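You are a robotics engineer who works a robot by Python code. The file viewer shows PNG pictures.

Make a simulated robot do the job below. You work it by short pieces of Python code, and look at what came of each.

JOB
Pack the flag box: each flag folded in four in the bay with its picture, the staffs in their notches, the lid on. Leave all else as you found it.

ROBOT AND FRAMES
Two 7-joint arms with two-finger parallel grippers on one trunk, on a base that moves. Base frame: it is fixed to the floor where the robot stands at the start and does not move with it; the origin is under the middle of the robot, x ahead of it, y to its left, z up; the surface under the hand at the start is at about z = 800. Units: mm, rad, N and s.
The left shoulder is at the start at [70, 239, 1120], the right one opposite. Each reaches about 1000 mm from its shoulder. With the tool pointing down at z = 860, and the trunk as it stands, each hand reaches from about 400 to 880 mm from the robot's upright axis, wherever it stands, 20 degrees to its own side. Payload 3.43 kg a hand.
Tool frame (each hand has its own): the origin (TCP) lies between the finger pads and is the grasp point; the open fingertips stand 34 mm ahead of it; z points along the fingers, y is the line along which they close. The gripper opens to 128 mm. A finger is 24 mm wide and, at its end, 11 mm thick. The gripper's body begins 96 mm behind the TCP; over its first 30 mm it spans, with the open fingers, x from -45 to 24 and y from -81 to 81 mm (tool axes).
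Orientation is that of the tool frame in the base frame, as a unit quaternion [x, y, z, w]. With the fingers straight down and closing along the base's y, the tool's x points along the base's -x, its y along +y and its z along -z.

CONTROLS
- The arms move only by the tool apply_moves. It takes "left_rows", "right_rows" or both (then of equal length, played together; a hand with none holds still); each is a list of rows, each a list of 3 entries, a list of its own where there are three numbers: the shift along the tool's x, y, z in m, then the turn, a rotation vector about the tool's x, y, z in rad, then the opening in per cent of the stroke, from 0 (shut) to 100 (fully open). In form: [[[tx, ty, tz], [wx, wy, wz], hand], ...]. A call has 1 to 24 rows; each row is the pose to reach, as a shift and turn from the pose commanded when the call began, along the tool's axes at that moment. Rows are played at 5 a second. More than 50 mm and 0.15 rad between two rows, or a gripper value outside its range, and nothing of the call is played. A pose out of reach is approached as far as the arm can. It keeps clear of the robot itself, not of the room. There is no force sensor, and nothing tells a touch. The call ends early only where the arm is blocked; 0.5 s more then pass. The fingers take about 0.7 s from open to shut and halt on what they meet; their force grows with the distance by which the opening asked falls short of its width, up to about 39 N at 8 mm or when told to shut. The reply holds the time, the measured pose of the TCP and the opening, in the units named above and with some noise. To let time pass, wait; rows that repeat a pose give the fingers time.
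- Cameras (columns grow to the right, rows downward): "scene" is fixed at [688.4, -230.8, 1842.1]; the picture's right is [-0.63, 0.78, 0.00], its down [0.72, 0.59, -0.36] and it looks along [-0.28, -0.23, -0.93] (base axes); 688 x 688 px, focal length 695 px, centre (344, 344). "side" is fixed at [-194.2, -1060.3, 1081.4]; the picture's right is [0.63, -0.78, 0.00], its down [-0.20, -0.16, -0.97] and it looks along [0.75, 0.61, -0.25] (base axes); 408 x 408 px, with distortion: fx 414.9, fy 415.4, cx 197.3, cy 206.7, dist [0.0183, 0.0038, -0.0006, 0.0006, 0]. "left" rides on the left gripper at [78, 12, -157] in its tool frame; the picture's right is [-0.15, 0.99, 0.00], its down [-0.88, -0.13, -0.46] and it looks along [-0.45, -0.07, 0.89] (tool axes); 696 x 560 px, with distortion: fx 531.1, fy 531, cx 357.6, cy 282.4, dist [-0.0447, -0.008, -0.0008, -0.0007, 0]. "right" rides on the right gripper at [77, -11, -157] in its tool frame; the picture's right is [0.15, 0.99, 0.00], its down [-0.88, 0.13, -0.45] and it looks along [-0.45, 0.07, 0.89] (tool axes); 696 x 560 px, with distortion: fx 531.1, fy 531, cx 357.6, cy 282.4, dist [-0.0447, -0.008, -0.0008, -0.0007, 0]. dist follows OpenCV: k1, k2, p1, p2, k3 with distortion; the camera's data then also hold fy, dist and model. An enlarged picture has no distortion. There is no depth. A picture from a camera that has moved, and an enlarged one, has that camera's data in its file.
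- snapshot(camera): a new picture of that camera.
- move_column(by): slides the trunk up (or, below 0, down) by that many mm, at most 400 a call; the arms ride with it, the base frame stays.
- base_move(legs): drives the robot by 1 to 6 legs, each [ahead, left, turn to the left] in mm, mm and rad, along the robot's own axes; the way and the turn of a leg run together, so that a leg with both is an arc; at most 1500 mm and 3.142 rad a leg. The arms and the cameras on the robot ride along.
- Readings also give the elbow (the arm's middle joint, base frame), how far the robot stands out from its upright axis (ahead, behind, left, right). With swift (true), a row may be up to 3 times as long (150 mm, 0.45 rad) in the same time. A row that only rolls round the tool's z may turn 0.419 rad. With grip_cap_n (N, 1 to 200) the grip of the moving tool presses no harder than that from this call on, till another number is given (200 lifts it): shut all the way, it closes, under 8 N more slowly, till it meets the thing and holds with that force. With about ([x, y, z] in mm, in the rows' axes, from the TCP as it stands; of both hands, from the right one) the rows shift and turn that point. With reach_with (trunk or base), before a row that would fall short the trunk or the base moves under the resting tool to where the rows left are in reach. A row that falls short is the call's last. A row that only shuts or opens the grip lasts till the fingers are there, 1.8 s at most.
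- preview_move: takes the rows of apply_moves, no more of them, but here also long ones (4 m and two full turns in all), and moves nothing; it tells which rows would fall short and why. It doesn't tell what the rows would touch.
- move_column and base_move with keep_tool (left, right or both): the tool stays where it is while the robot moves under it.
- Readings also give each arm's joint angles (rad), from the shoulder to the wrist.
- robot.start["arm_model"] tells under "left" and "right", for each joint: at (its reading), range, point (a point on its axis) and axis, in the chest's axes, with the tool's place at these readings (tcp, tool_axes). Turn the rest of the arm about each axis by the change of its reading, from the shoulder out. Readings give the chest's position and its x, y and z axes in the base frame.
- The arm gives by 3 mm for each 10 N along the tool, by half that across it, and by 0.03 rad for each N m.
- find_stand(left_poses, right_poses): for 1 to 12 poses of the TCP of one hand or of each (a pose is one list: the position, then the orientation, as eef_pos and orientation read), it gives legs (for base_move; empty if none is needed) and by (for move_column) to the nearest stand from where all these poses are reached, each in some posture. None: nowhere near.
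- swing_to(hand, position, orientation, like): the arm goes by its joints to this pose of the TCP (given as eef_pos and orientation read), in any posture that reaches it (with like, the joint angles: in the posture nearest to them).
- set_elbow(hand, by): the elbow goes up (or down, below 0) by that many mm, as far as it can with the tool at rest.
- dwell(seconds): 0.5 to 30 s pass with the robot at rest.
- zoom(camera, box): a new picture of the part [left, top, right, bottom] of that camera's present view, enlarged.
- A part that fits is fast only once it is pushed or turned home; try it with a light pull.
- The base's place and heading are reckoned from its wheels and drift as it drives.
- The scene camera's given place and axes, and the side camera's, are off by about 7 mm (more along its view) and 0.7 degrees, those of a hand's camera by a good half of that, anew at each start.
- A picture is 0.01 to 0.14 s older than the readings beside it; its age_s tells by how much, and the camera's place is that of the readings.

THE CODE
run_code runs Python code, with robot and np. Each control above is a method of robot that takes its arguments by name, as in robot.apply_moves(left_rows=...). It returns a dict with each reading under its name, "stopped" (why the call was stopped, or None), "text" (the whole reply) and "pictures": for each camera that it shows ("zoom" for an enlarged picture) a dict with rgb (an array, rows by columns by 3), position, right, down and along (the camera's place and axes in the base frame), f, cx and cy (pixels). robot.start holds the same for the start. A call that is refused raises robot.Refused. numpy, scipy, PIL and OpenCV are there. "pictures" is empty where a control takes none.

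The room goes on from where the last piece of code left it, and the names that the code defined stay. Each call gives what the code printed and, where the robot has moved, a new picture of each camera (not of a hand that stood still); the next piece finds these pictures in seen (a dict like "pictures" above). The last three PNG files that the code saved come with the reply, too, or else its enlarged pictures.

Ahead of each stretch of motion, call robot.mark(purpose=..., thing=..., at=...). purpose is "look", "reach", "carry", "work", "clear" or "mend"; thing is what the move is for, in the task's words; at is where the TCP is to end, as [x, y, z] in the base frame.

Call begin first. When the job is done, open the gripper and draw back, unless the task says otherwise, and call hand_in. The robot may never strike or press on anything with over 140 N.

Request:
begin()

```text
The code runs in /workdir/runs/start0.
clock: 0.0
left_eef_pos: [669.3, -3.1, 994.8]
left_orientation: [0.0, 1.0, 0.001, 0.0]
left_grip_width: 127.7
left_joint angles: [1.693, 0.18, -1.454, 1.295, -1.494, 1.733, -2.012]
left_elbow: [493.6, 282.9, 1175.8]
right_eef_pos: [342.5, -496.0, 1057.7]
right_orientation: [0.001, 1.0, 0.0, 0.001]
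right_grip_width: 128.0
right_joint angles: [0.709, 1.59, -0.143, 2.211, -1.197, 2.004, -2.426]
right_elbow: [93.3, -665.3, 1145.0]
trunk travel left (down, up): [-600.0, 340.0]
robot x, y, heading: [0.8, -3.7, 0.003]
stands out: [721.0, 299.0, 357.0, 744.0]
chest position: [3.6, -1.6, 1119.5]
chest axes: [[1.0, 0.0, -0.0034], [0.0, 1.0, 0.002], [0.0034, -0.002, 1.0]]
at 0 s; pictures: scene, right, left, side
```

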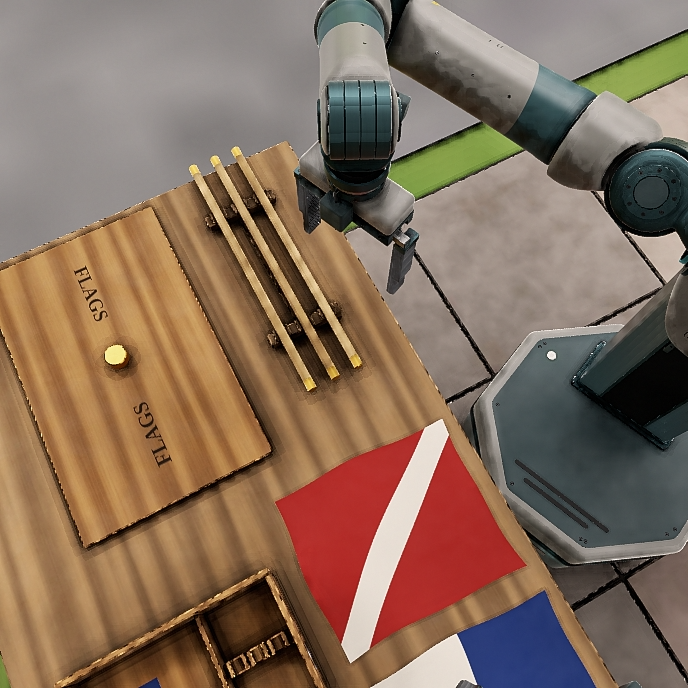

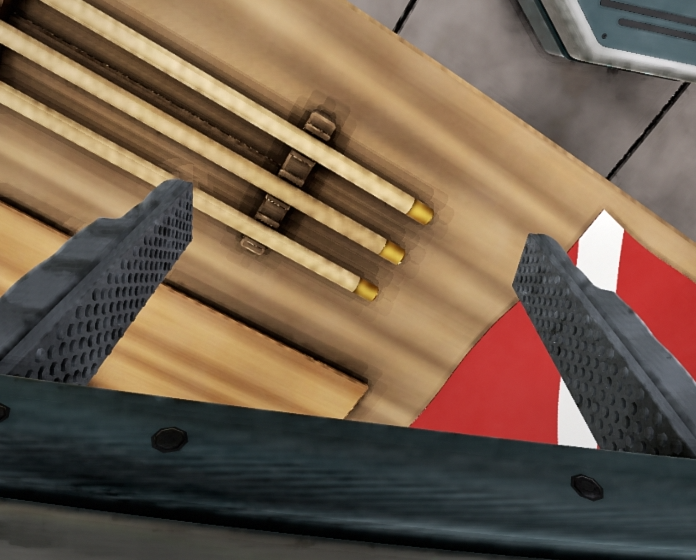

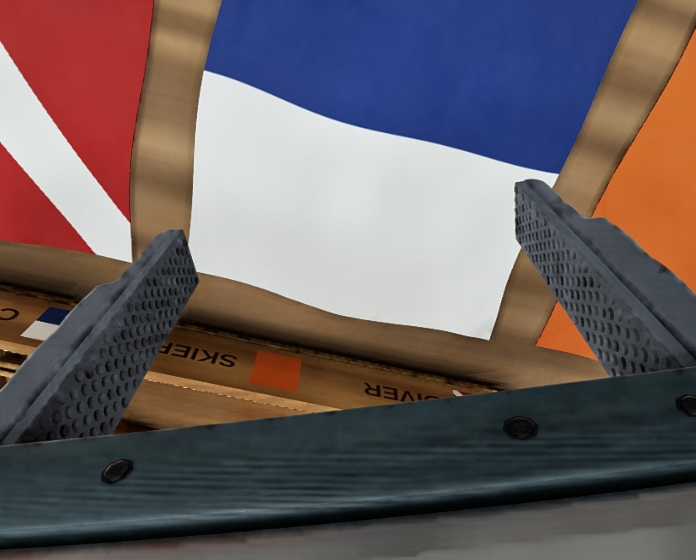

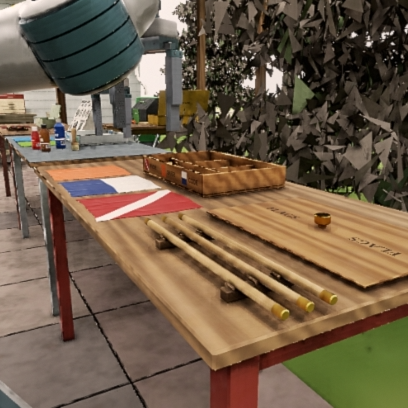

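```python
import numpy as np, cv2
from PIL import Image
print(robot.start.keys())
for k,v in robot.start.items():
    if k not in ('pictures',): print(k, v)
for c,p in robot.start['pictures'].items():
    print(c, {k:(v if k!='rgb' else v.shape) for k,v in p.items()})
z=robot.zoom(camera='side', box=[130,130,300,220])
Image.fromarray(z['pictures']['zoom']['rgb']).save('a.png')
z=robot.zoom(camera='side', box=[30,130,200,240])
Image.fromarray(z['pictures']['zoom']['rgb']).save('b.png')
z=robot.zoom(camera='scene', box=[40,540,340,688])
Image.fromarray(z['pictures']['zoom']['rgb']).save('c.png')
print({k:(v if k!='rgb' else v.shape) for k,v in z['pictures']['zoom'].items()})
```

```text
dict_keys(['stopped', 'text', 'clock', 'left_eef_pos', 'left_orientation', 'left_grip_width', 'left_joint angles', 'left_elbow', 'right_eef_pos', 'right_orientation', 'right_grip_width', 'right_joint angles', 'right_elbow', 'trunk travel left (down, up)', 'robot x, y, heading', 'stands out', 'chest position', 'chest axes', 'pictures', 'arm_model'])
stopped None
text clock: 0.0
left_eef_pos: [669.3, -3.1, 994.8]
left_orientation: [0.0, 1.0, 0.001, 0.0]
left_grip_width: 127.7
left_joint angles: [1.693, 0.18, -1.454, 1.295, -1.494, 1.733, -2.012]
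left_elbow: [493.6, 282.9, 1175.8]
right_eef_pos: [342.5, -496.0, 1057.7]
right_orientation: [0.001, 1.0, 0.0, 0.001]
right_grip_width: 128.0
right_joint angles: [0.709, 1.59, -0.143, 2.211, -1.197, 2.004, -2.426]
right_elbow: [93.3, -665.3, 1145.0]
trunk travel left (down, up): [-600.0, 340.0]
robot x, y, heading: [0.8, -3.7, 0.003]
stands out: [721.0, 299.0, 357.0, 744.0]
chest position: [3.6, -1.6, 1119.5]
chest axes: [[1.0, 0.0, -0.0034], [0.0, 1.0, 0.002], [0.0034, -0.002, 1.0]]
clock 0.0
left_eef_pos [669.3, -3.1, 994.8]
left_orientation [0.0, 1.0, 0.001, 0.0]
left_grip_width 127.7
left_joint angles [1.693, 0.18, -1.454, 1.295, -1.494, 1.733, -2.012]
left_elbow [493.6, 282.9, 1175.8]
right_eef_pos [342.5, -496.0, 1057.7]
right_orientation [0.001, 1.0, 0.0, 0.001]
right_grip_width 128.0
right_joint angles [0.709, 1.59, -0.143, 2.211, -1.197, 2.004, -2.426]
right_elbow [93.3, -665.3, 1145.0]
trunk travel left (down, up) [-600.0, 340.0]
robot x, y, heading [0.8, -3.7, 0.003]
stands out [721.0, 299.0, 357.0, 744.0]
chest position [3.6, -1.6, 1119.5]
chest axes [[1.0, 0.0, -0.0034], [0.0, 1.0, 0.002], [0.0034, -0.002, 1.0]]
arm_model {'left': {'at': [1.69245, 0.18029, -1.45473, 1.29573, -1.49348, 1.73364, -2.01306], 'range': [[-1.15192, 2.96706], [-0.40143, 2.56563], [-2.56563, 2.56563], [0.03491, 2.51327], [-2.86234, 2.86234], [-2.00713, 2.00713], [-3.00197, 3.00197]], 'point': [[66.1, 165.5, 0.3], [66.1, 241.7, 0.1], [191.6, 264.7, 15.8], [489.6, 286.7, 57.1], [564.2, 205.0, 77.7], [660.6, 1.0, 116.0], [661.0, 0.8, 61.0]], 'axis': [[0.0, -1.0, 0.002], [-0.1248, 0.002, 0.9922], [-0.9761, -0.1796, -0.1224], [0.1445, -0.116, -0.9827], [-0.4213, 0.8914, -0.1672], [0.9038, 0.4279, 0.0039], [-0.0057, 0.003, 1.0]], 'slides': [False, False, False, False, False, False, False],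 'tcp': [662.0, 0.3, -120.0], 'tool_axes': [[-1.0, 0.0002, -0.0057], [0.0002, 1.0, -0.003], [0.0057, -0.003, -1.0]]}, 'right': {'at': [0.7086, 1.58982, -0.14294, 2.21203, -1.19817, 2.00346, -2.42566], 'range': [[-1.15192, 2.96706], [-0.40143, 2.56563], [-2.56563, 2.56563], [0.03491, 2.51327], [-2.86234, 2.86234], [-2.00713, 2.00713], [-3.00197, 3.00197]], 'point': [[66.1, -161.1, 0.9], [66.1, -237.2, 1.1], [64.5, -365.7, 3.2], [88.3, -665.6, 25.7], [177.9, -627.5, 82.1], [334.2, -490.9, 178.7], [334.5, -491.1, 123.7]], 'axis': [[0.0, -1.0, 0.002], [-0.757, -0.0013, -0.6534], [-0.0125, -0.9998, 0.0164], [-0.5387, 0.0206, 0.8422], [0.6825, 0.5967, 0.422], [-0.6561, 0.7546, -0.0058], [0.0061, -0.0024, -1.0]], 'slides': [False, False, False, False, False, False, False], 'tcp': [335.6, -491.5, -57.3], 'tool_axes': [[-1.0, 0.0002, -0.0061], [0.0002, 1.0, -0.0024], [0.0061, -0.0024, -1.0]]}}
scene {'position': array([ 688.4, -230.8, 1842.1]), 'right': array([-0.632,  0.775,  0.   ]), 'down': array([ 0.7234,  0.5899, -0.3588]), 'along': array([-0.278 , -0.2267, -0.9334]), 'f': 694.6, 'cx': 344.0, 'cy': 344.0, 'age_s': 0.043, 'rgb': (688, 688, 3)}
right {'position': array([ 265.1, -508.4, 1214. ]), 'right': array([-0.1484,  0.989 ,  0.0022]), 'down': array([0.8804, 0.1311, 0.4556]), 'along': array([ 0.4503,  0.0696, -0.8902]), 'f': 531.1, 'cx': 357.6, 'cy': 282.4, 'fy': 531.0, 'dist': array([-0.0447, -0.008 , -0.0008, -0.0007,  0.    ]), 'model': 'radial', 'age_s': 0.05, 'rgb': (560, 696, 3)}
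left {'position': array([ 591.9,    6.8, 1150.9]), 'right': array([0.1466, 0.9892, 0.001 ]), 'down': array([ 0.8816, -0.1311,  0.4535]), 'along': array([ 0.4487, -0.0656, -0.8912]), 'f': 531.1, 'cx': 357.6, 'cy': 282.4, 'fy': 531.0, 'dist': array([-0.0447, -0.008 , -0.0008, -0.0007,  0.    ]), 'model': 'radial', 'age_s': 0.05, 'rgb': (560, 696, 3)}
side {'position': array([ -194.2, -1060.3,  1081.4]), 'right': array([ 0.6298, -0.7768,  0.    ]), 'down': array([-0.197 , -0.1597, -0.9673]), 'along': array([ 0.7514,  0.6092, -0.2536]), 'f': 414.9, 'cx': 197.3, 'cy': 206.7, 'fy': 415.4, 'dist': array([ 0.0183,  0.0038, -0.0006,  0.0006,  0.    ]), 'model': 'radial', 'age_s': 0.052, 'rgb': (408, 408, 3)}
{'position': array([ 688.4, -230.8, 1842.1]), 'right': array([-0.632,  0.775,  0.   ]), 'down': array([ 0.7234,  0.5899, -0.3588]), 'along': array([-0.278 , -0.2267, -0.9334]), 'f': 1593.1, 'cx': 697.2, 'cy': -100.9, 'age_s': 0.043, 'rgb': (688, 688, 3)}
at 0 s; pictures: a.png, b.png, c.png
```

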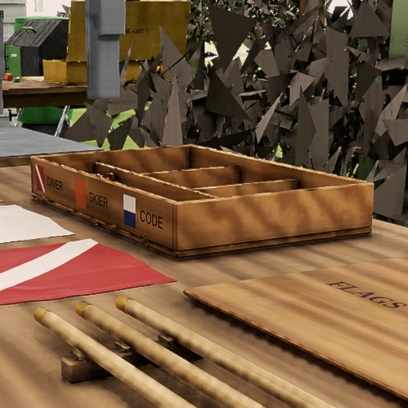

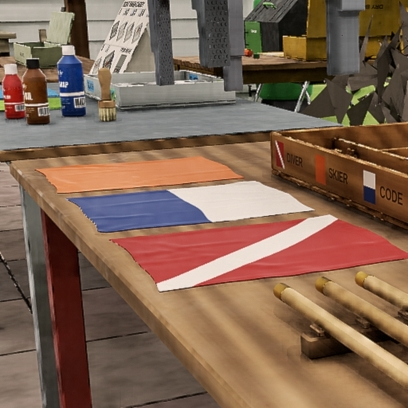

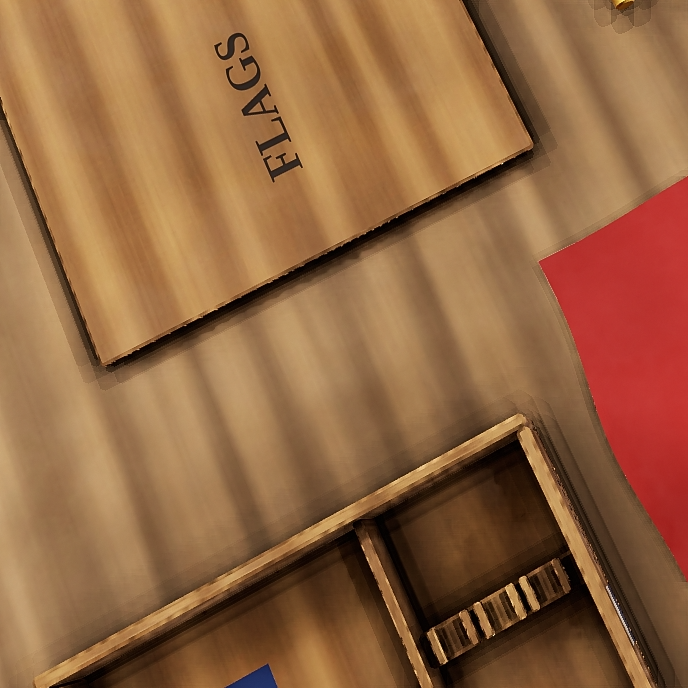

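```python
from scipy.spatial.transform import Rotation as Rot
def camK(p):
    return np.array([[p['f'],0,p['cx']],[0,p.get('fy',p['f']),p['cy']],[0,0,1.]]), np.array(p.get('dist',np.zeros(5)),float)
def camR(p):
    return np.array([p['right'],p['down'],p['along']],float)
def proj(p,P):
    P=np.atleast_2d(np.array(P,float))
    Q=(P-np.array(p['position']))@camR(p).T
    K,d=camK(p)
    x=Q[:,0]/Q[:,2]; y=Q[:,1]/Q[:,2]
    r2=x*x+y*y
    k=1+d[0]*r2+d[1]*r2*r2+d[4]*r2**3
    xd=x*k+2*d[2]*x*y+d[3]*(r2+2*x*x); yd=y*k+d[2]*(r2+2*y*y)+2*d[3]*x*y
    uv=np.stack([K[0,0]*xd+K[0,2],K[1,1]*yd+K[1,2]],1)
    uv[(Q[:,2]<=0)|(r2>2.0)]=-1e4
    return uv
def ray(p,uv):
    K,d=camK(p)
    n=cv2.undistortPoints(np.array(uv,float).reshape(-1,1,2),K,d).reshape(-1,2)
    v=np.c_[n,np.ones(len(n))]@camR(p)
    return v/np.linalg.norm(v,axis=1,keepdims=True)
def back(p,uv,z=800.):
    v=ray(p,uv); o=np.array(p['position'],float)
    t=(z-o[2])/v[:,2]
    return o+v*t[:,None]
def tri(obs):
    A=np.zeros((3,3));b=np.zeros(3)
    for p,uv in obs:
        v=ray(p,[uv])[0]; M=np.eye(3)-np.outer(v,v)
        A+=M;b+=M@np.array(p['position'],float)
    X=np.linalg.solve(A,b)
    res=[np.linalg.norm(np.cross(X-np.array(p['position']),ray(p,[uv])[0])) for p,uv in obs]
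    return X,res
def ortho(p,xr,yr,z=800.,s=1.0,grid=50):
    # image: up = +x, left = +y
    xs=np.arange(xr[1],xr[0],-1/s); ys=np.arange(yr[1],yr[0],-1/s)
    Y,X=np.meshgrid(ys,xs)
    uv=proj(p,np.c_[X.ravel(),Y.ravel(),np.full(X.size,z)]).astype(np.float32)
    im=cv2.remap(p['rgb'],uv[:,0].reshape(X.shape),uv[:,1].reshape(X.shape),cv2.INTER_CUBIC)
    im=np.ascontiguousarray(im)
    if grid:
        for x in range(int(np.ceil(xr[0]/grid)*grid),int(xr[1]),grid):
            r=int(round((xr[1]-x)*s)); 
            ov=im.copy(); cv2.line(ov,(0,r),(im.shape[1],r),(0,255,255),1); im=cv2.addWeighted(ov,.35,im,.65,0)
            cv2.putText(im,str(x),(2,r-2),0,0.4,(0,255,0),1)
        for y in range(int(np.ceil(yr[0]/grid)*grid),int(yr[1]),grid):
            c=int(round((yr[1]-y)*s)); 
            ov=im.copy(); cv2.line(ov,(c,0),(c,im.shape[0]),(0,255,255),1); im=cv2.addWeighted(ov,.35,im,.65,0)
            cv2.putText(im,str(y),(c+2,12),0,0.4,(0,255,0),1)
    return im
def save(im,n): Image.fromarray(im).save(n)
S0=robot.start['pictures']
save(ortho(S0['scene'],(0,1200),(-1000,400),s=0.8,grid=100),'a.png')
save(ortho(S0['left'],(400,1100),(-400,450),s=1.0,grid=100),'b.png')
save(ortho(S0['side'],(0,1300),(-1000,700),s=0.7,grid=100),'c.png')
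```

```text
at 0 s; pictures: a.png, b.png, c.png
```

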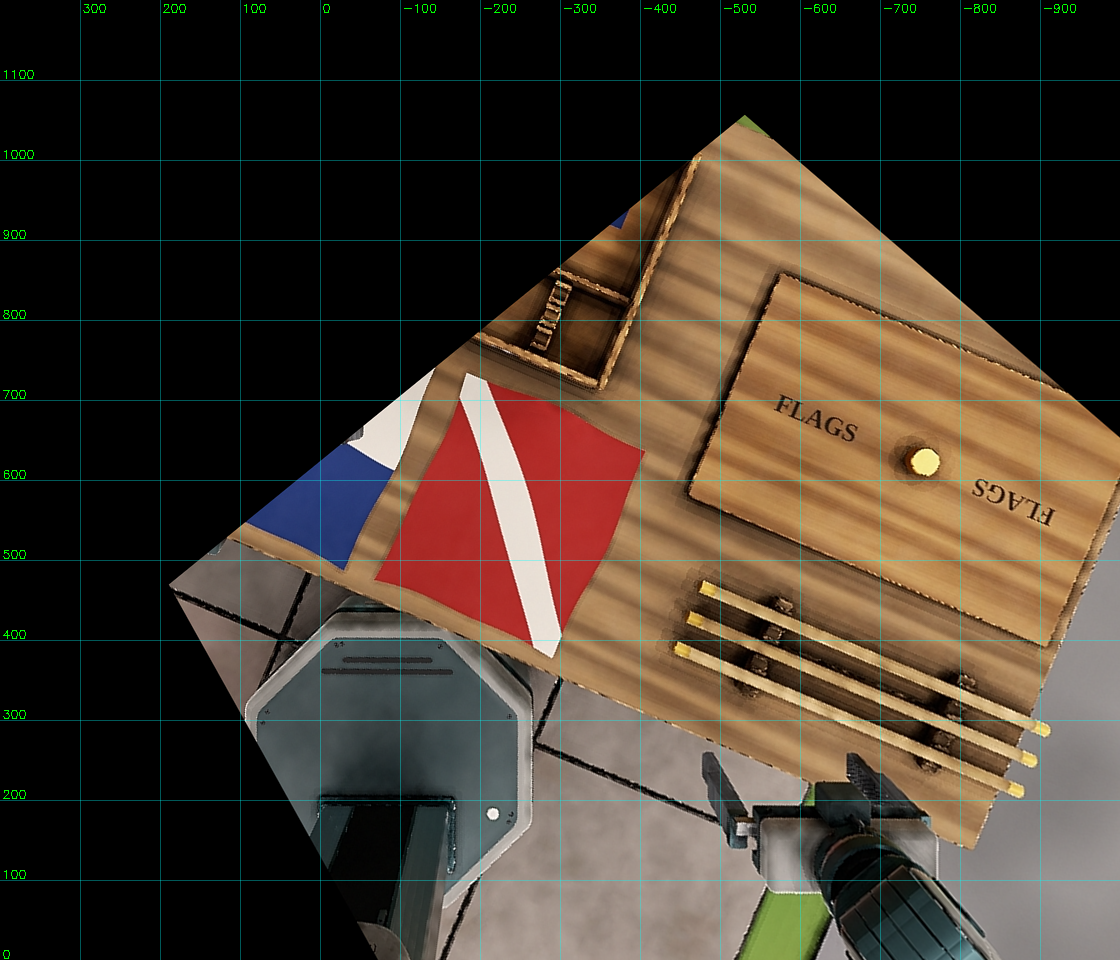

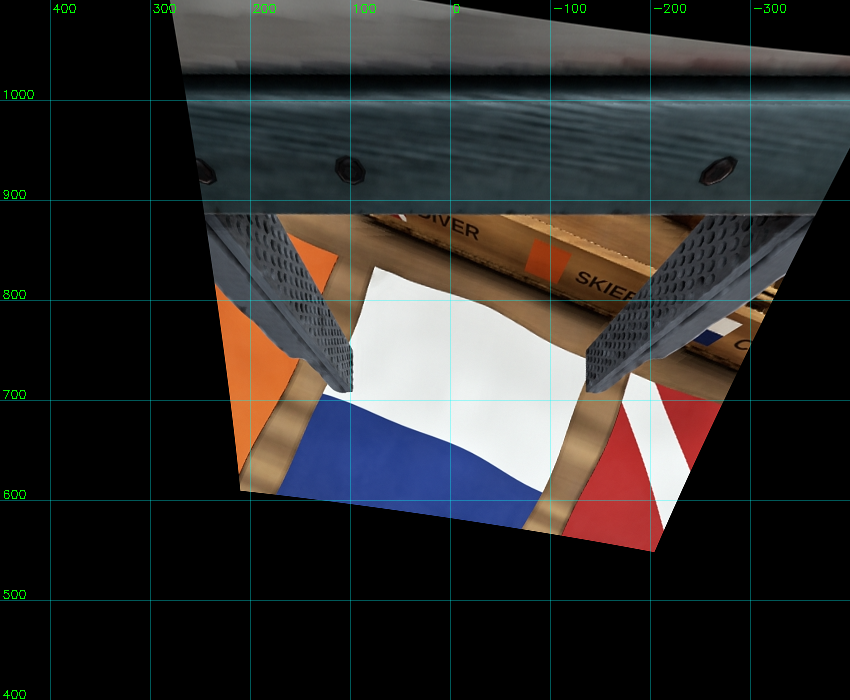

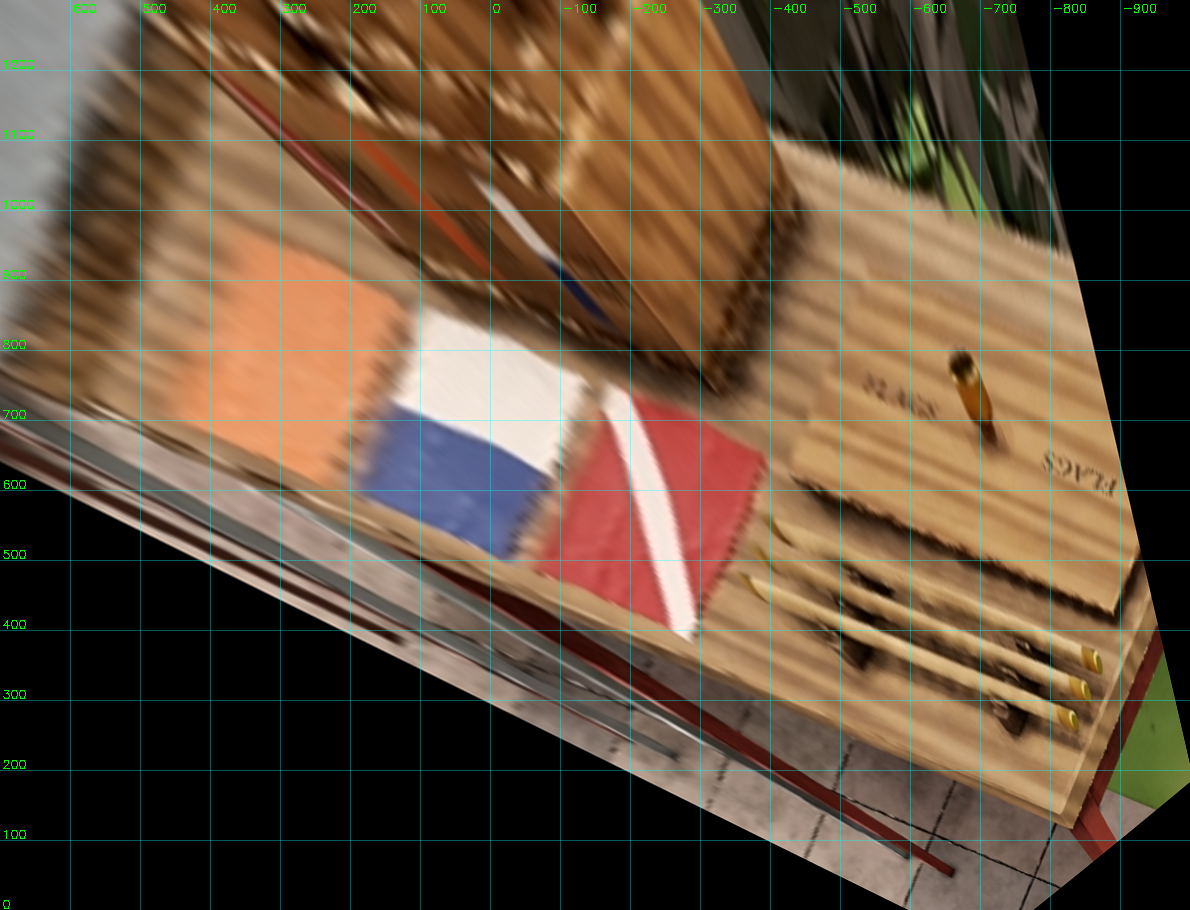

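```python
z=robot.zoom(camera='side', box=[70,165,140,235]); save(cv2.resize(z['pictures']['zoom']['rgb'],None,fx=2,fy=2,interpolation=cv2.INTER_CUBIC),'a.png')
z=robot.zoom(camera='side', box=[135,160,205,230]); save(cv2.resize(z['pictures']['zoom']['rgb'],None,fx=2,fy=2,interpolation=cv2.INTER_CUBIC),'b.png')
z=robot.zoom(camera='scene', box=[265,405,540,680]); save(z['pictures']['zoom']['rgb'],'c.png')
```

```text
at 0 s; pictures: a.png, b.png, c.png
```

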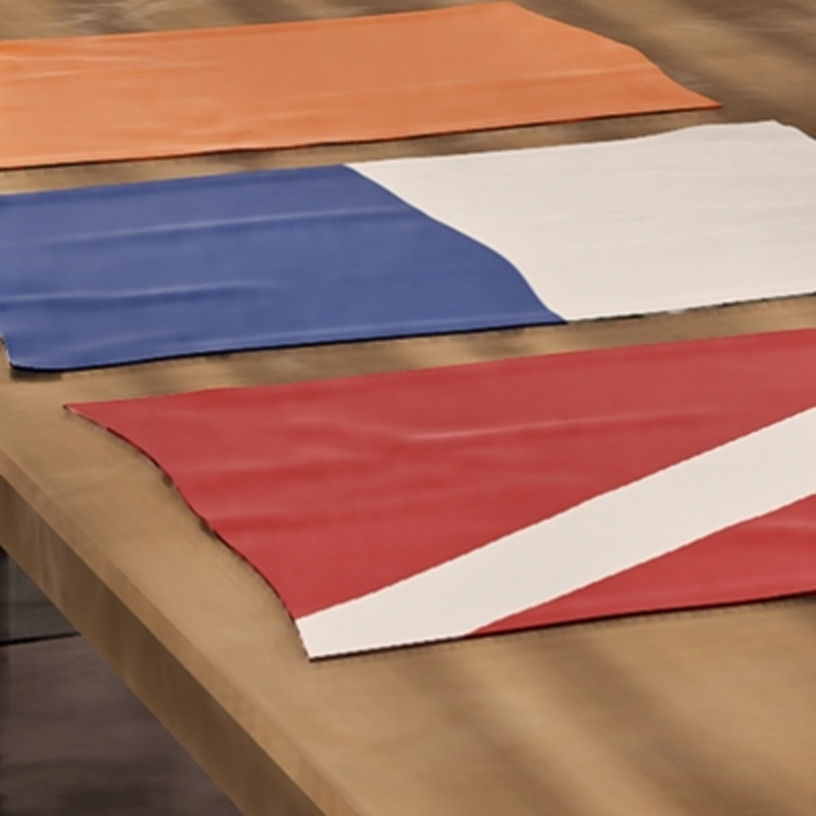

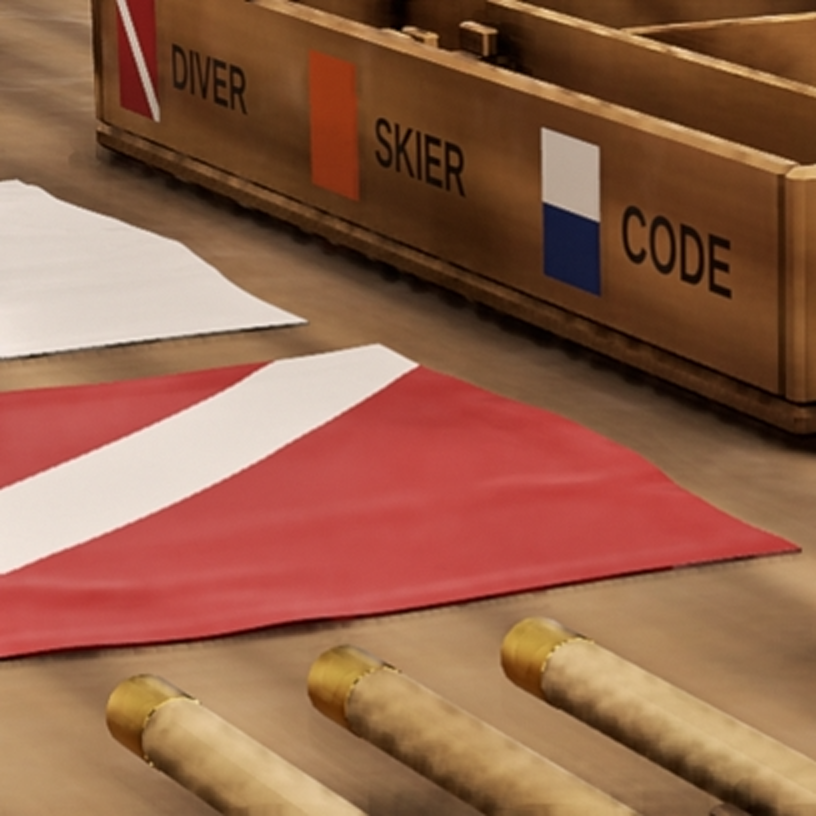

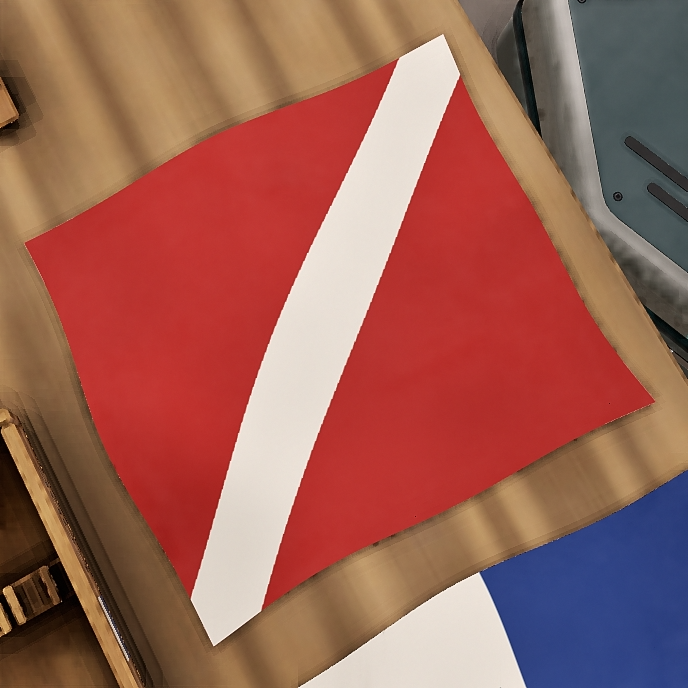

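```python
z=robot.zoom(camera='side', box=[138,135,218,215]); save(cv2.resize(z['pictures']['zoom']['rgb'],None,fx=2,fy=2,interpolation=cv2.INTER_CUBIC),'a.png')
z=robot.zoom(camera='side', box=[205,130,295,220]); save(cv2.resize(z['pictures']['zoom']['rgb'],None,fx=2,fy=2,interpolation=cv2.INTER_CUBIC),'b.png')
z=robot.zoom(camera='scene', box=[190,560,318,688]); save(z['pictures']['zoom']['rgb'],'c.png')
```

```text
at 0 s; pictures: a.png, b.png, c.png
```

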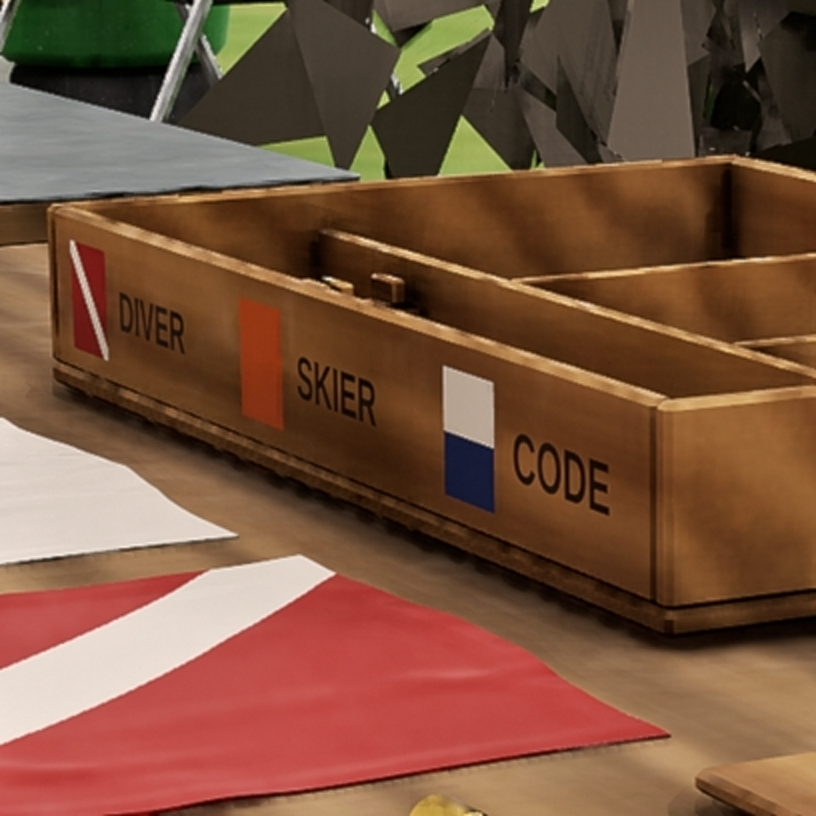

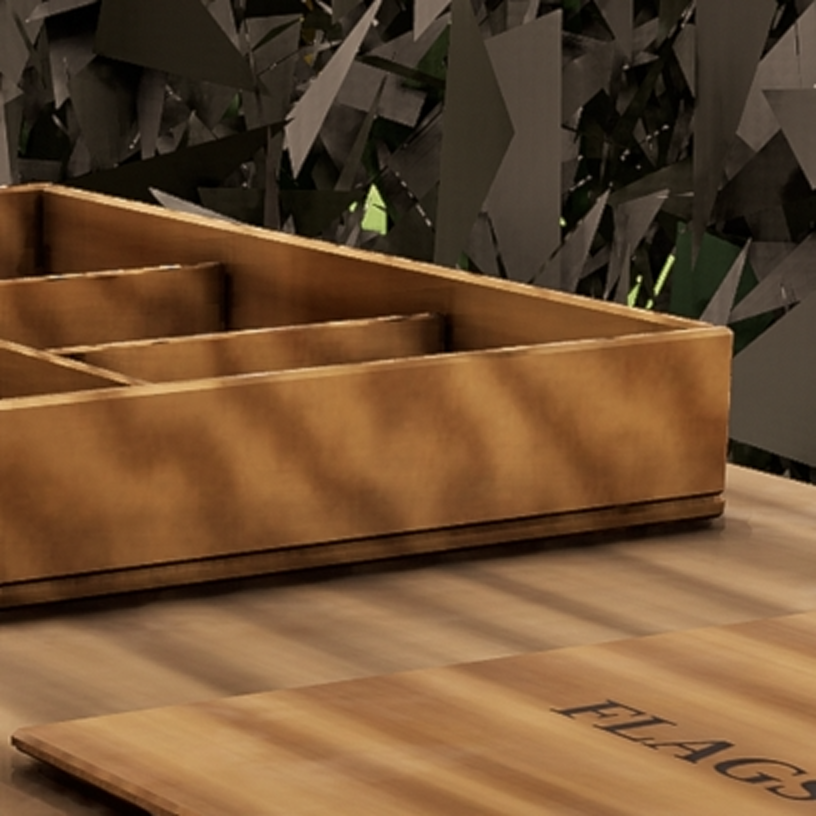

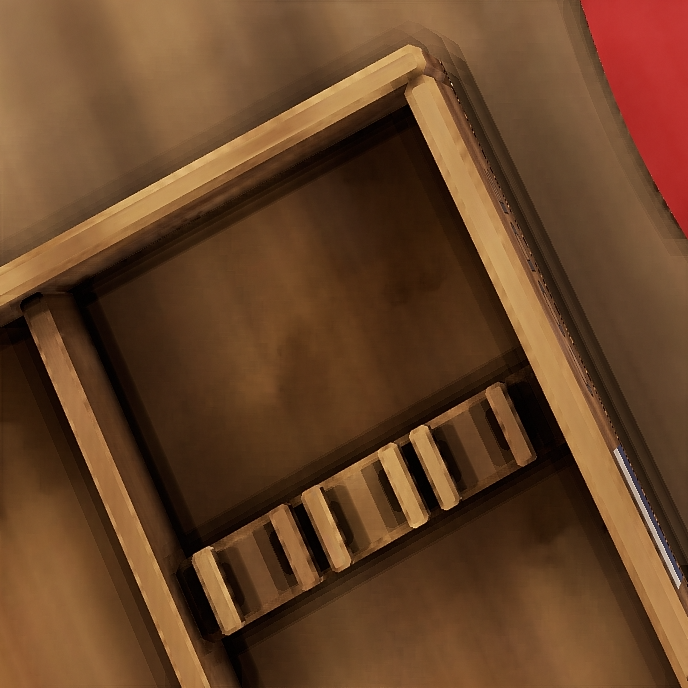

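```python
TH=np.radians(-22.5)
def T2B(P):
    P=np.array(P,float); c,s=np.cos(TH),np.sin(TH)
    Q=P.copy(); Q[...,0]=c*P[...,0]-s*P[...,1]; Q[...,1]=s*P[...,0]+c*P[...,1]; return Q
def B2T(P):
    P=np.array(P,float); c,s=np.cos(TH),np.sin(TH)
    Q=P.copy(); Q[...,0]=c*P[...,0]+s*P[...,1]; Q[...,1]=-s*P[...,0]+c*P[...,1]; return Q
np.set_printoptions(precision=1,suppress=True,linewidth=160)
def Z(cam,box):
    return robot.zoom(camera=cam,box=[int(b) for b in box])['pictures']['zoom']
zs1=Z('scene',[265,405,540,680]); zd1=Z('side',[70,165,140,235]); zd2=Z('side',[135,160,205,230]); zd3=Z('side',[138,135,218,215]); zd4=Z('side',[205,130,295,220]); zs2=Z('scene',[190,560,318,688]); zs3=Z('scene',[40,540,340,688])
h=lambda x,y:((x+.5)/2-.5,(y+.5)/2-.5)
pts={'Rnr':[(zs1,(443,35)),(zd1,h(310,658)),(S0['right'],(605,209))],
 'Rnl':[(zs1,(655,402)),(zd1,h(64,405))],
 'Rfl':[(zs1,(213,646)),(zd2,h(380,345))],
 'Rfr':[(zs1,(25,242)),(zd2,h(801,549))],
 'Cmr':[(zs1,(481,573)),(zd1,h(567,321)),(S0['left'],(204,70))],
 'Cml':[(zd1,h(345,165)),(S0['left'],(558,174))],
 'Cfl':[(zd1,h(775,121)),(S0['left'],(490,340))],
 'Ofr':[(zd1,h(720,104)),(S0['left'],(537,345))],
 'Bfr_top':[(zs2,(425,48)),(zd3,h(662,402))],
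 'Bbr_top':[(zs3,(36,680)),(zd4,h(731,328))],
}
for k,o in pts.items():
    X,r=tri(o); print(k,B2T(X),np.array(r),[B2T(back(p,[uv],801)[0])[:2] for p,uv in o])
print('box top left front',B2T(back(zd3,[h(50,205)],865)))
print('table edge',B2T(back(S0['scene'],[(289,143),(425,385),(600,660)],800)))
```

```text
Rnr [ 460.1 -120.7  802. ] [0.5 3.4 3.9] [array([ 460.2, -121.3]), array([ 463.5, -120.9]), array([ 456.7, -118.3])]
Rnl [467.2 120.5 801.4] [1.7 1.7] [array([465.4, 121. ]), array([468.7, 120. ])]
Rfl [750.1 111.9 802.8] [1.8 1.8] [array([748.5, 112.8]), array([755.2, 118.7])]
Rfr [ 744.  -131.1  802.8] [1.6 1.6] [array([ 742.6, -130.7]), array([ 749.1, -125.5])]
Cmr [600.7 148.9 801.6] [1.8 4.2 4. ] [array([600.5, 150.8]), array([605.8, 151.3]), array([596.8, 148.3])]
Cml [608.3 386.3 802.1] [4.3 4.3] [array([614.4, 392.4]), array([604.4, 387.8])]
Cfl [746.7 389.2 801.3] [5.4 5.4] [array([756. , 400.2]), array([740.9, 389.7])]
Ofr [742.1 427.5 801.3] [5.4 5.4] [array([751.1, 437.9]), array([736.4, 427.9])]
Bfr_top [789.3 -44.1 872.1] [2.2 2.2] [array([792. , -49.8]), array([984.2, 299.3])]
Bbr_top [1086.1  -46.8  872.9] [1.8 1.8] [array([1111.3,  -52.8]), array([1388.1,  303.3])]
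box top left front [[811.5 471.6 865. ]]
table edge [[ 437.4 -692.4  800. ]
 [ 455.1 -181.3  800. ]
 [ 445.7  271.4  800. ]]
at 0 s; pictures: 015_zoom.png, 016_zoom.png, 017_zoom.png
```

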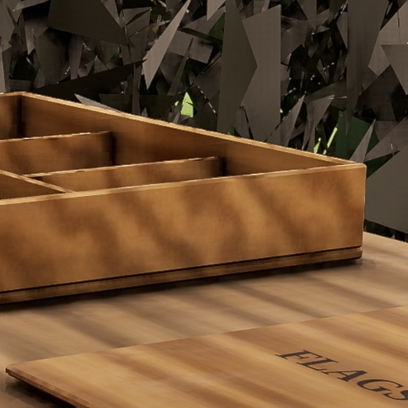

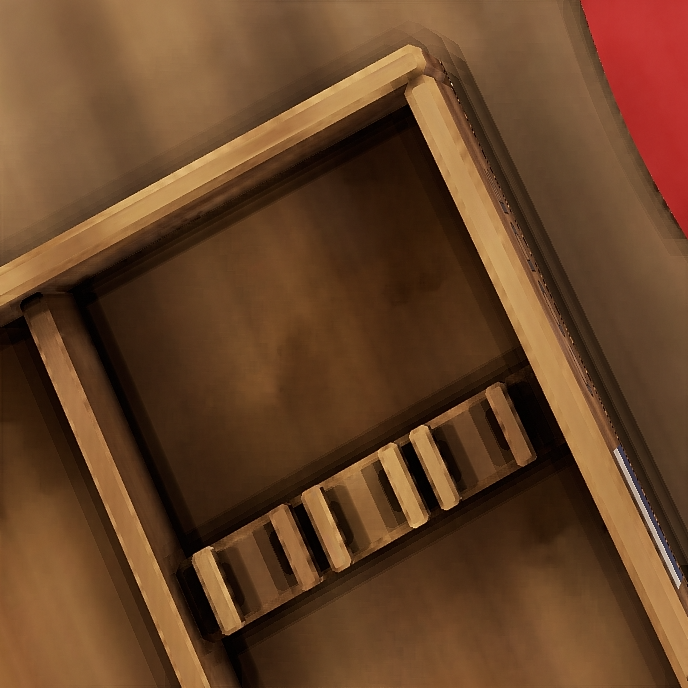

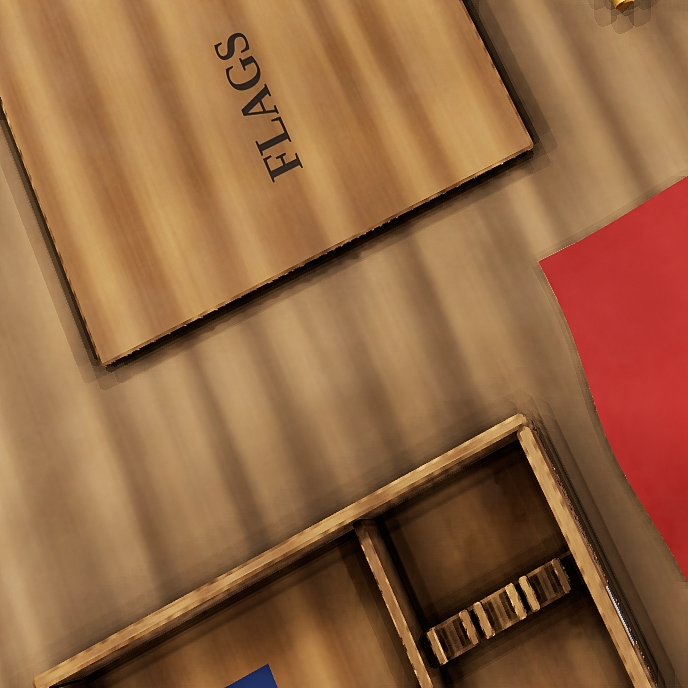

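```python
from scipy.optimize import least_squares
AM=robot.start['arm_model']
def fk(side,q,full=False):
    m=AM[side]; R=np.eye(3); t=np.zeros(3); pts=[]
    for i in range(7):
        a=np.array(m['axis'][i]); a=a/np.linalg.norm(a); p=np.array(m['point'][i])
        pts.append(R@p+t)
        Ri=Rot.from_rotvec(a*(q[i]-m['at'][i])).as_matrix()
        t=R@(p-Ri@p)+t; R=R@Ri
    P=R@np.array(m['tcp'])+t; A=R@np.array(m['tool_axes']).T
    return (P,A,np.array(pts)) if full else (P,A)
def ik(side,P,A,q0=None,wreg=0.3):
    m=AM[side]; lo=np.array(m['range'])[:,0]+0.03; hi=np.array(m['range'])[:,1]-0.03
    q0=np.clip(np.array(m['at'] if q0 is None else q0),lo+1e-3,hi-1e-3)
    def f(q):
        p,a=fk(side,q)
        return np.r_[p-P,300*Rot.from_matrix(a@A.T).as_rotvec(),wreg*(q-q0)]
    r=least_squares(f,q0,bounds=(lo,hi))
    return r.x,np.linalg.norm(r.fun[:6])
RD=np.diag([-1.,1,-1])
def ori(yaw=0,pitch=0,roll=0):
    # table-frame orientation: down, yaw about z (deg); pitch>0: fingers point away (+u); roll>0: fingers point to +v
    return Rot.from_euler('x',roll,degrees=True).as_matrix()@Rot.from_euler('y',-pitch,degrees=True).as_matrix()@Rot.from_euler('z',yaw,degrees=True).as_matrix()@RD
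print(ori(0,30)[:,2],ori(0,0,30)[:,2])
np.set_printoptions(precision=2,suppress=True,linewidth=160)
for cz in (1120,1220,1320):
  print('chest',cz)
  for x,y,z,yaw,pit in [(330,0,835,0,0),(330,120,835,0,0),(330,120,835,-90,0),(330,120,835,90,0),(470,120,835,-90,0),(470,120,835,90,0),(470,120,990,-90,0),(470,120,990,90,0),(600,0,835,0,0),(600,0,990,0,0),(330,0,990,0,0),(830,200,850,0,30),(920,200,980,0,0),(920,200,980,0,20),(920,350,980,0,20)]:
    q,e=ik('left',np.array([x,y,z-cz]),ori(yaw,pit)); print((x,y,z,yaw,pit),q,round(e,1),fk('left',q,True)[2][3]+[0,0,cz])
```

```text
[ 0.5  0.  -0.9] [ 0.   0.5 -0.9]
chest 1120
(330, 0, 835, 0, 0) [ 1.38  0.21 -1.57  2.36 -1.73  1.68 -1.  ] 0.0 [ 484.36  299.34 1040.4 ]
(330, 120, 835, 0, 0) [ 1.07  0.49 -1.22  2.48 -1.73  1.98 -1.25] 20.8 [416.04 416.84 942.69]
(330, 120, 835, -90, 0) [ 1.07  0.49 -1.22  2.48 -1.73  1.98 -2.82] 20.8 [416.05 416.82 942.69]
(330, 120, 835, 90, 0) [ 1.07  0.49 -1.22  2.48 -1.73  1.98  0.32] 20.8 [415.99 416.93 942.69]
(470, 120, 835, -90, 0) [ 2.1   0.3  -2.43  2.23 -1.57  0.75 -2.97] 20.8 [ 435.74  348.71 1311.3 ]
(470, 120, 835, 90, 0) [ 1.35  0.6  -1.45  2.16 -1.72  1.67 -0.02] 0.0 [ 431.16  454.84 1043.2 ]
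(470, 120, 990, -90, 0) [ 1.46  0.5  -1.11  2.18 -1.42  1.98 -2.97] 24.5 [ 455.9   420.49 1093.44]
(470, 120, 990, 90, 0) [ 1.83  0.6  -1.58  2.13 -1.31  1.57 -0.04] 0.0 [ 426.14  455.26 1217.03]
(600, 0, 835, 0, 0) [ 1.47  0.26 -1.56  1.58 -1.67  1.56 -1.82] 0.0 [ 486.78  318.55 1078.43]
(600, 0, 990, 0, 0) [ 1.68  0.24 -1.45  1.55 -1.46  1.72 -1.82] 0.0 [ 486.58  313.83 1171.25]
(330, 0, 990, 0, 0) [ 1.8   0.22 -1.43  2.33 -1.27  1.55 -1.02] 0.0 [ 478.82  303.66 1222.33]
(830, 200, 850, 0, 30) [ 1.48  0.5  -1.6   1.3  -2.03  1.14 -2.23] 0.0 [ 456.08  418.78 1085.77]
(920, 200, 980, 0, 0) [ 1.68  0.04 -1.58  0.2  -1.56  1.53 -2.97] 72.8 [ 492.72  225.8  1168.76]
(920, 200, 980, 0, 20) [ 1.68  0.03 -1.63  0.2  -1.56  1.31 -2.97] 8.6 [ 493.03  222.88 1164.86]
(920, 350, 980, 0, 20) [ 1.68  0.35 -1.64  0.49 -1.57  1.27 -2.97] 22.1 [ 477.74  356.12 1165.76]
chest 1220
(330, 0, 835, 0, 0) [ 1.15  0.25 -1.67  2.28 -2.01  1.69 -1.11] 0.0 [ 451.7   314.45 1045.11]
(330, 120, 835, 0, 0) [ 1.13  0.58 -1.66  2.47 -2.05  1.66 -1.26] 0.0 [ 405.12  449.43 1057.26]
(330, 120, 835, -90, 0) [ 1.35  0.54 -1.91  2.47 -2.04  1.44 -2.72] 0.0 [ 438.59  435.12 1128.13]
(330, 120, 835, 90, 0) [ 0.84  0.56 -1.33  2.47 -2.11  1.92  0.16] 0.0 [354.01 442.68 972.48]
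(470, 120, 835, -90, 0) [ 1.92  0.24 -2.54  2.09 -1.69  0.65 -2.97] 0.8 [ 470.28  323.65 1340.77]
(470, 120, 835, 90, 0) [ 1.07  0.58 -1.39  2.09 -1.98  1.68 -0.12] 0.0 [ 399.57  449.92 1046.76]
(470, 120, 990, -90, 0) [ 1.74  0.55 -1.77  2.25 -1.57  1.42 -2.97] 30.8 [ 442.49  440.13 1279.96]
(470, 120, 990, 90, 0) [ 1.52  0.6  -1.5   2.17 -1.57  1.63  0.  ] 0.0 [ 438.17  456.13 1205.85]
(600, 0, 835, 0, 0) [ 1.34  0.24 -1.63  1.51 -1.79  1.44 -1.85] 0.0 [ 478.25  311.53 1120.78]
(600, 0, 990, 0, 0) [ 1.54  0.26 -1.52  1.59 -1.59  1.62 -1.81] 0.0 [ 488.68  318.96 1211.12]
(330, 0, 990, 0, 0) [ 1.53  0.2  -1.52  2.37 -1.56  1.63 -0.97] 0.0 [ 492.08  296.14 1205.92]
(830, 200, 850, 0, 30) [ 1.36  0.46 -1.65  1.21 -2.12  0.99 -2.2 ] 0.0 [ 454.55  404.11 1134.4 ]
(920, 200, 980, 0, 0) [ 1.56  0.04 -1.6   0.2  -1.56  1.42 -2.97] 68.6 [ 495.45  225.38 1216.89]
(920, 200, 980, 0, 20) [ 1.55  0.03 -1.65  0.18 -1.56  1.18 -2.97] 5.4 [ 495.13  220.68 1209.59]
(920, 350, 980, 0, 20) [ 1.56  0.34 -1.66  0.48 -1.57  1.14 -2.97] 18.7 [ 480.43  355.29 1213.13]
chest 1320
(330, 0, 835, 0, 0) [ 0.98  0.28 -1.76  2.13 -2.23  1.59 -1.24] 0.0 [ 414.14  327.31 1083.17]
(330, 120, 835, 0, 0) [ 0.97  0.59 -1.75  2.3  -2.29  1.54 -1.38] 0.0 [ 370.21  454.2  1103.39]
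(330, 120, 835, -90, 0) [ 1.25  0.5  -2.1   2.3  -2.26  1.29 -2.74] 0.0 [ 430.7   422.86 1182.76]
(330, 120, 835, 90, 0) [ 0.61  0.59 -1.34  2.3  -2.39  1.8  -0.06] 0.0 [ 288.79  451.58 1018.52]
(470, 120, 835, -90, 0) [ 1.6   0.33 -2.4   1.95 -1.9   0.81 -2.97] 0.0 [ 479.46  358.6  1310.46]
(470, 120, 835, 90, 0) [ 0.87  0.56 -1.39  1.95 -2.18  1.6  -0.24] 0.0 [ 362.82  440.62 1081.38]
(470, 120, 990, -90, 0) [ 2.06  0.23 -2.54  2.17 -1.61  0.64 -2.97] 10.3 [ 450.58  320.67 1494.96]
(470, 120, 990, 90, 0) [ 1.22  0.59 -1.42  2.14 -1.84  1.69 -0.06] 0.0 [ 419.03  453.02 1196.03]
(600, 0, 835, 0, 0) [ 1.21  0.2  -1.7   1.37 -1.89  1.31 -1.91] 0.0 [ 463.72  294.51 1166.1 ]
(600, 0, 990, 0, 0) [ 1.41  0.25 -1.59  1.56 -1.72  1.51 -1.83] 0.0 [ 483.72  316.46 1252.15]
(330, 0, 990, 0, 0) [ 1.27  0.23 -1.61  2.34 -1.86  1.7  -1.04] 0.0 [ 471.5   305.35 1192.8 ]
(830, 200, 850, 0, 30) [ 1.23  0.39 -1.7   1.03 -2.16  0.83 -2.21] 0.0 [ 451.13  373.21 1182.02]
(920, 200, 980, 0, 0) [ 1.44  0.04 -1.63  0.2  -1.56  1.29 -2.97] 74.0 [ 491.86  224.6  1264.84]
(920, 200, 980, 0, 20) [ 1.44  0.02 -1.9   0.17 -1.33  1.02 -2.97] 12.7 [ 490.    218.87 1253.71]
(920, 350, 980, 0, 20) [ 1.43  0.32 -1.68  0.44 -1.57  1.   -2.97] 24.8 [ 478.17  347.18 1259.36]
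at 0 s; pictures: none, as the robot has not moved
```

```python
RT=Rot.from_euler('z',TH).as_matrix()
LAST=robot.start; LOG=[]
def upd(r):
    global LAST
    if 'left_eef_pos' in r: LAST=r
    return r
def pose(side,r=None):
    r=r or LAST
    return RT.T@np.array(r[side+'_eef_pos']), RT.T@Rot.from_quat(r[side+'_orientation']).as_matrix()
def status(r=None):
    r=r or LAST
    for s in ('left','right'):
        P,A=pose(s,r); print(s,P,'z',A[:,2],'y',A[:,1],'grip',r[s+'_grip_width'],'q',r[s+'_joint angles'])
    b=r['robot x, y, heading']; print('base',B2T([b[0],b[1],0])[:2],np.degrees(b[2]-TH),'chest',r['chest position'][2],'stopped',r['stopped'],'t',r['clock'])
def leg_to(u,v,hd=0.):
    b=LAST['robot x, y, heading']; g=T2B([u,v,0])[:2]; th=TH+np.radians(hd)-b[2]
    c,s=np.cos(b[2]),np.sin(b[2]); d=np.array([[c,s],[-s,c]])@(g-np.array(b[:2]))
    V=np.eye(2) if abs(th)<1e-4 else np.array([[np.sin(th)/th,-(1-np.cos(th))/th],[(1-np.cos(th))/th,np.sin(th)/th]])
    a=np.linalg.solve(V,d); return [float(a[0]),float(a[1]),float(th)]
def mark(purpose,thing,P): robot.mark(purpose=purpose,thing=thing,at=[float(x) for x in T2B(P)])
def orthoT(p,ur,vr,z=801.,s=1.0,grid=50):
    q=dict(p)
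    for k in ('position','right','down','along'): q[k]=RT.T@np.array(p[k])
    return ortho(q,ur,vr,z,s,grid)
def backT(p,uv,z=801.): return B2T(back(p,uv,z))
def projT(p,P): return proj(p,T2B(np.atleast_2d(P)))
mark('reach','diver flag',[735,-8,835])
upd(robot.move_column(by=100))
r=upd(robot.base_move(legs=[leg_to(140,30)])); status(); print(r['text'])
```

```text
left [ 805.52   28.75 1094.  ] z [-0.  0. -1.] y [-0.  1.  0.] grip 127.7 q [1.689, 0.18, -1.454, 1.295, -1.496, 1.737, -2.014]
right [ 481.69 -463.12 1156.6 ] z [-0.  0. -1.] y [-0.  1.  0.] grip 128.0 q [0.752, 1.587, -0.187, 2.211, -1.199, 2.005, -2.424]
base [138.77  32.91] 0.269237548924058 chest 1220.5 stopped None t 3.6
clock: 3.6
left_eef_pos: [755.2, -281.7, 1094.0]
left_orientation: [0.195, 0.981, 0.002, -0.001]
left_grip_width: 127.7
left_joint angles: [1.689, 0.18, -1.454, 1.295, -1.496, 1.737, -2.014]
left_elbow: [703.1, 50.8, 1276.4]
right_eef_pos: [267.8, -612.2, 1156.6]
right_orientation: [0.194, 0.981, 0.002, -0.001]
right_grip_width: 128.0
right_joint angles: [0.752, 1.587, -0.187, 2.211, -1.199, 2.005, -2.424]
right_elbow: [-30.5, -678.1, 1241.4]
trunk travel left (down, up): [-701.0, 239.0]
robot x, y, heading: [140.8, -22.7, -0.388]
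stands out: [723.0, 299.0, 356.0, 745.0]
chest position: [141.8, -26.6, 1220.5]
chest axes: [[0.9247, -0.3808, -0.0044], [0.3808, 0.9247, 0.0024], [0.0032, -0.0039, 1.0]]
at 4 s; pictures: scene, right, left, side
```

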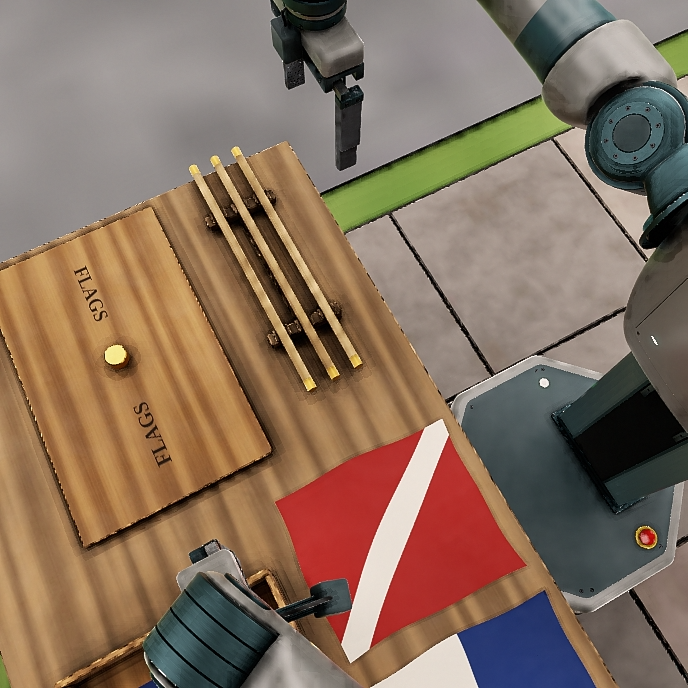

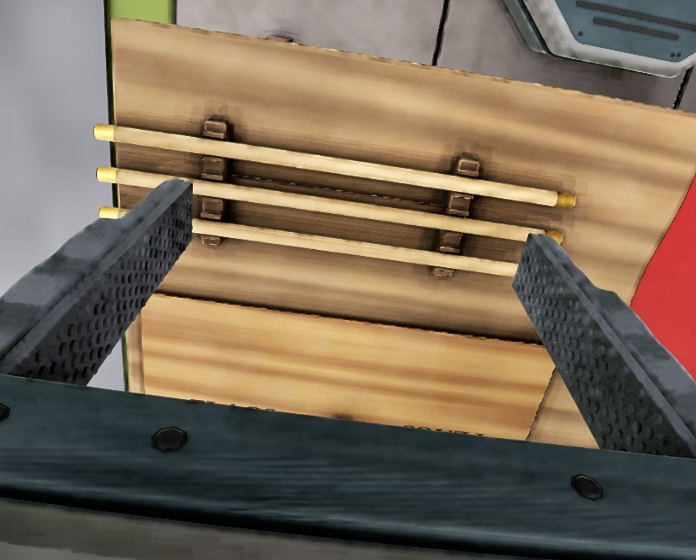

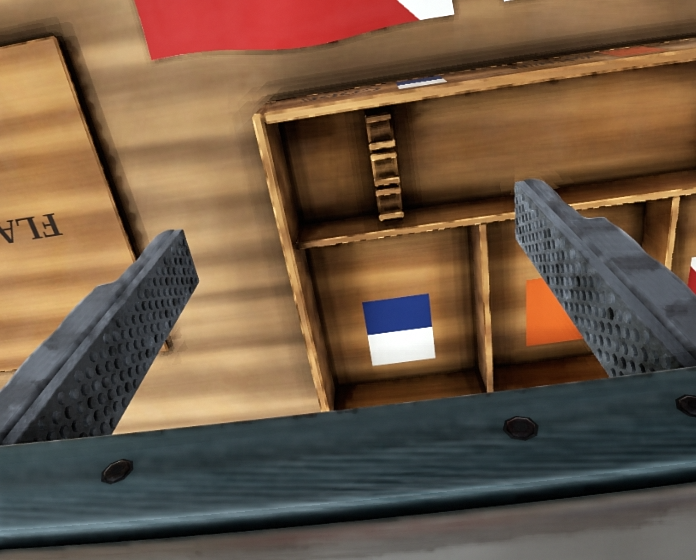

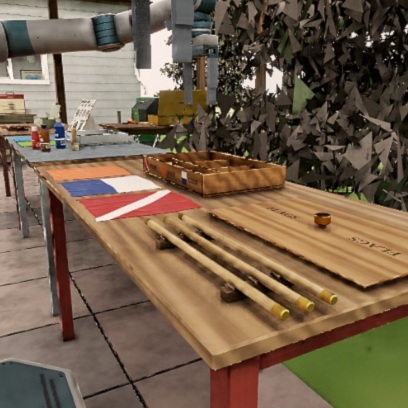

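```python
S1=dict(seen)
save(orthoT(S1['left'],(700,1150),(-200,420),z=858,s=1.6),'a.png')
save(orthoT(S1['left'],(700,1150),(-200,420),z=808,s=1.6),'b.png')
zl1=Z('left',[240,90,520,420]); save(zl1['rgb'],'c.png')
zr1=Z('right',[400,120,620,300]); zr2=Z('right',[70,90,270,260])
```

```text
at 4 s; pictures: a.png, b.png, c.png
```

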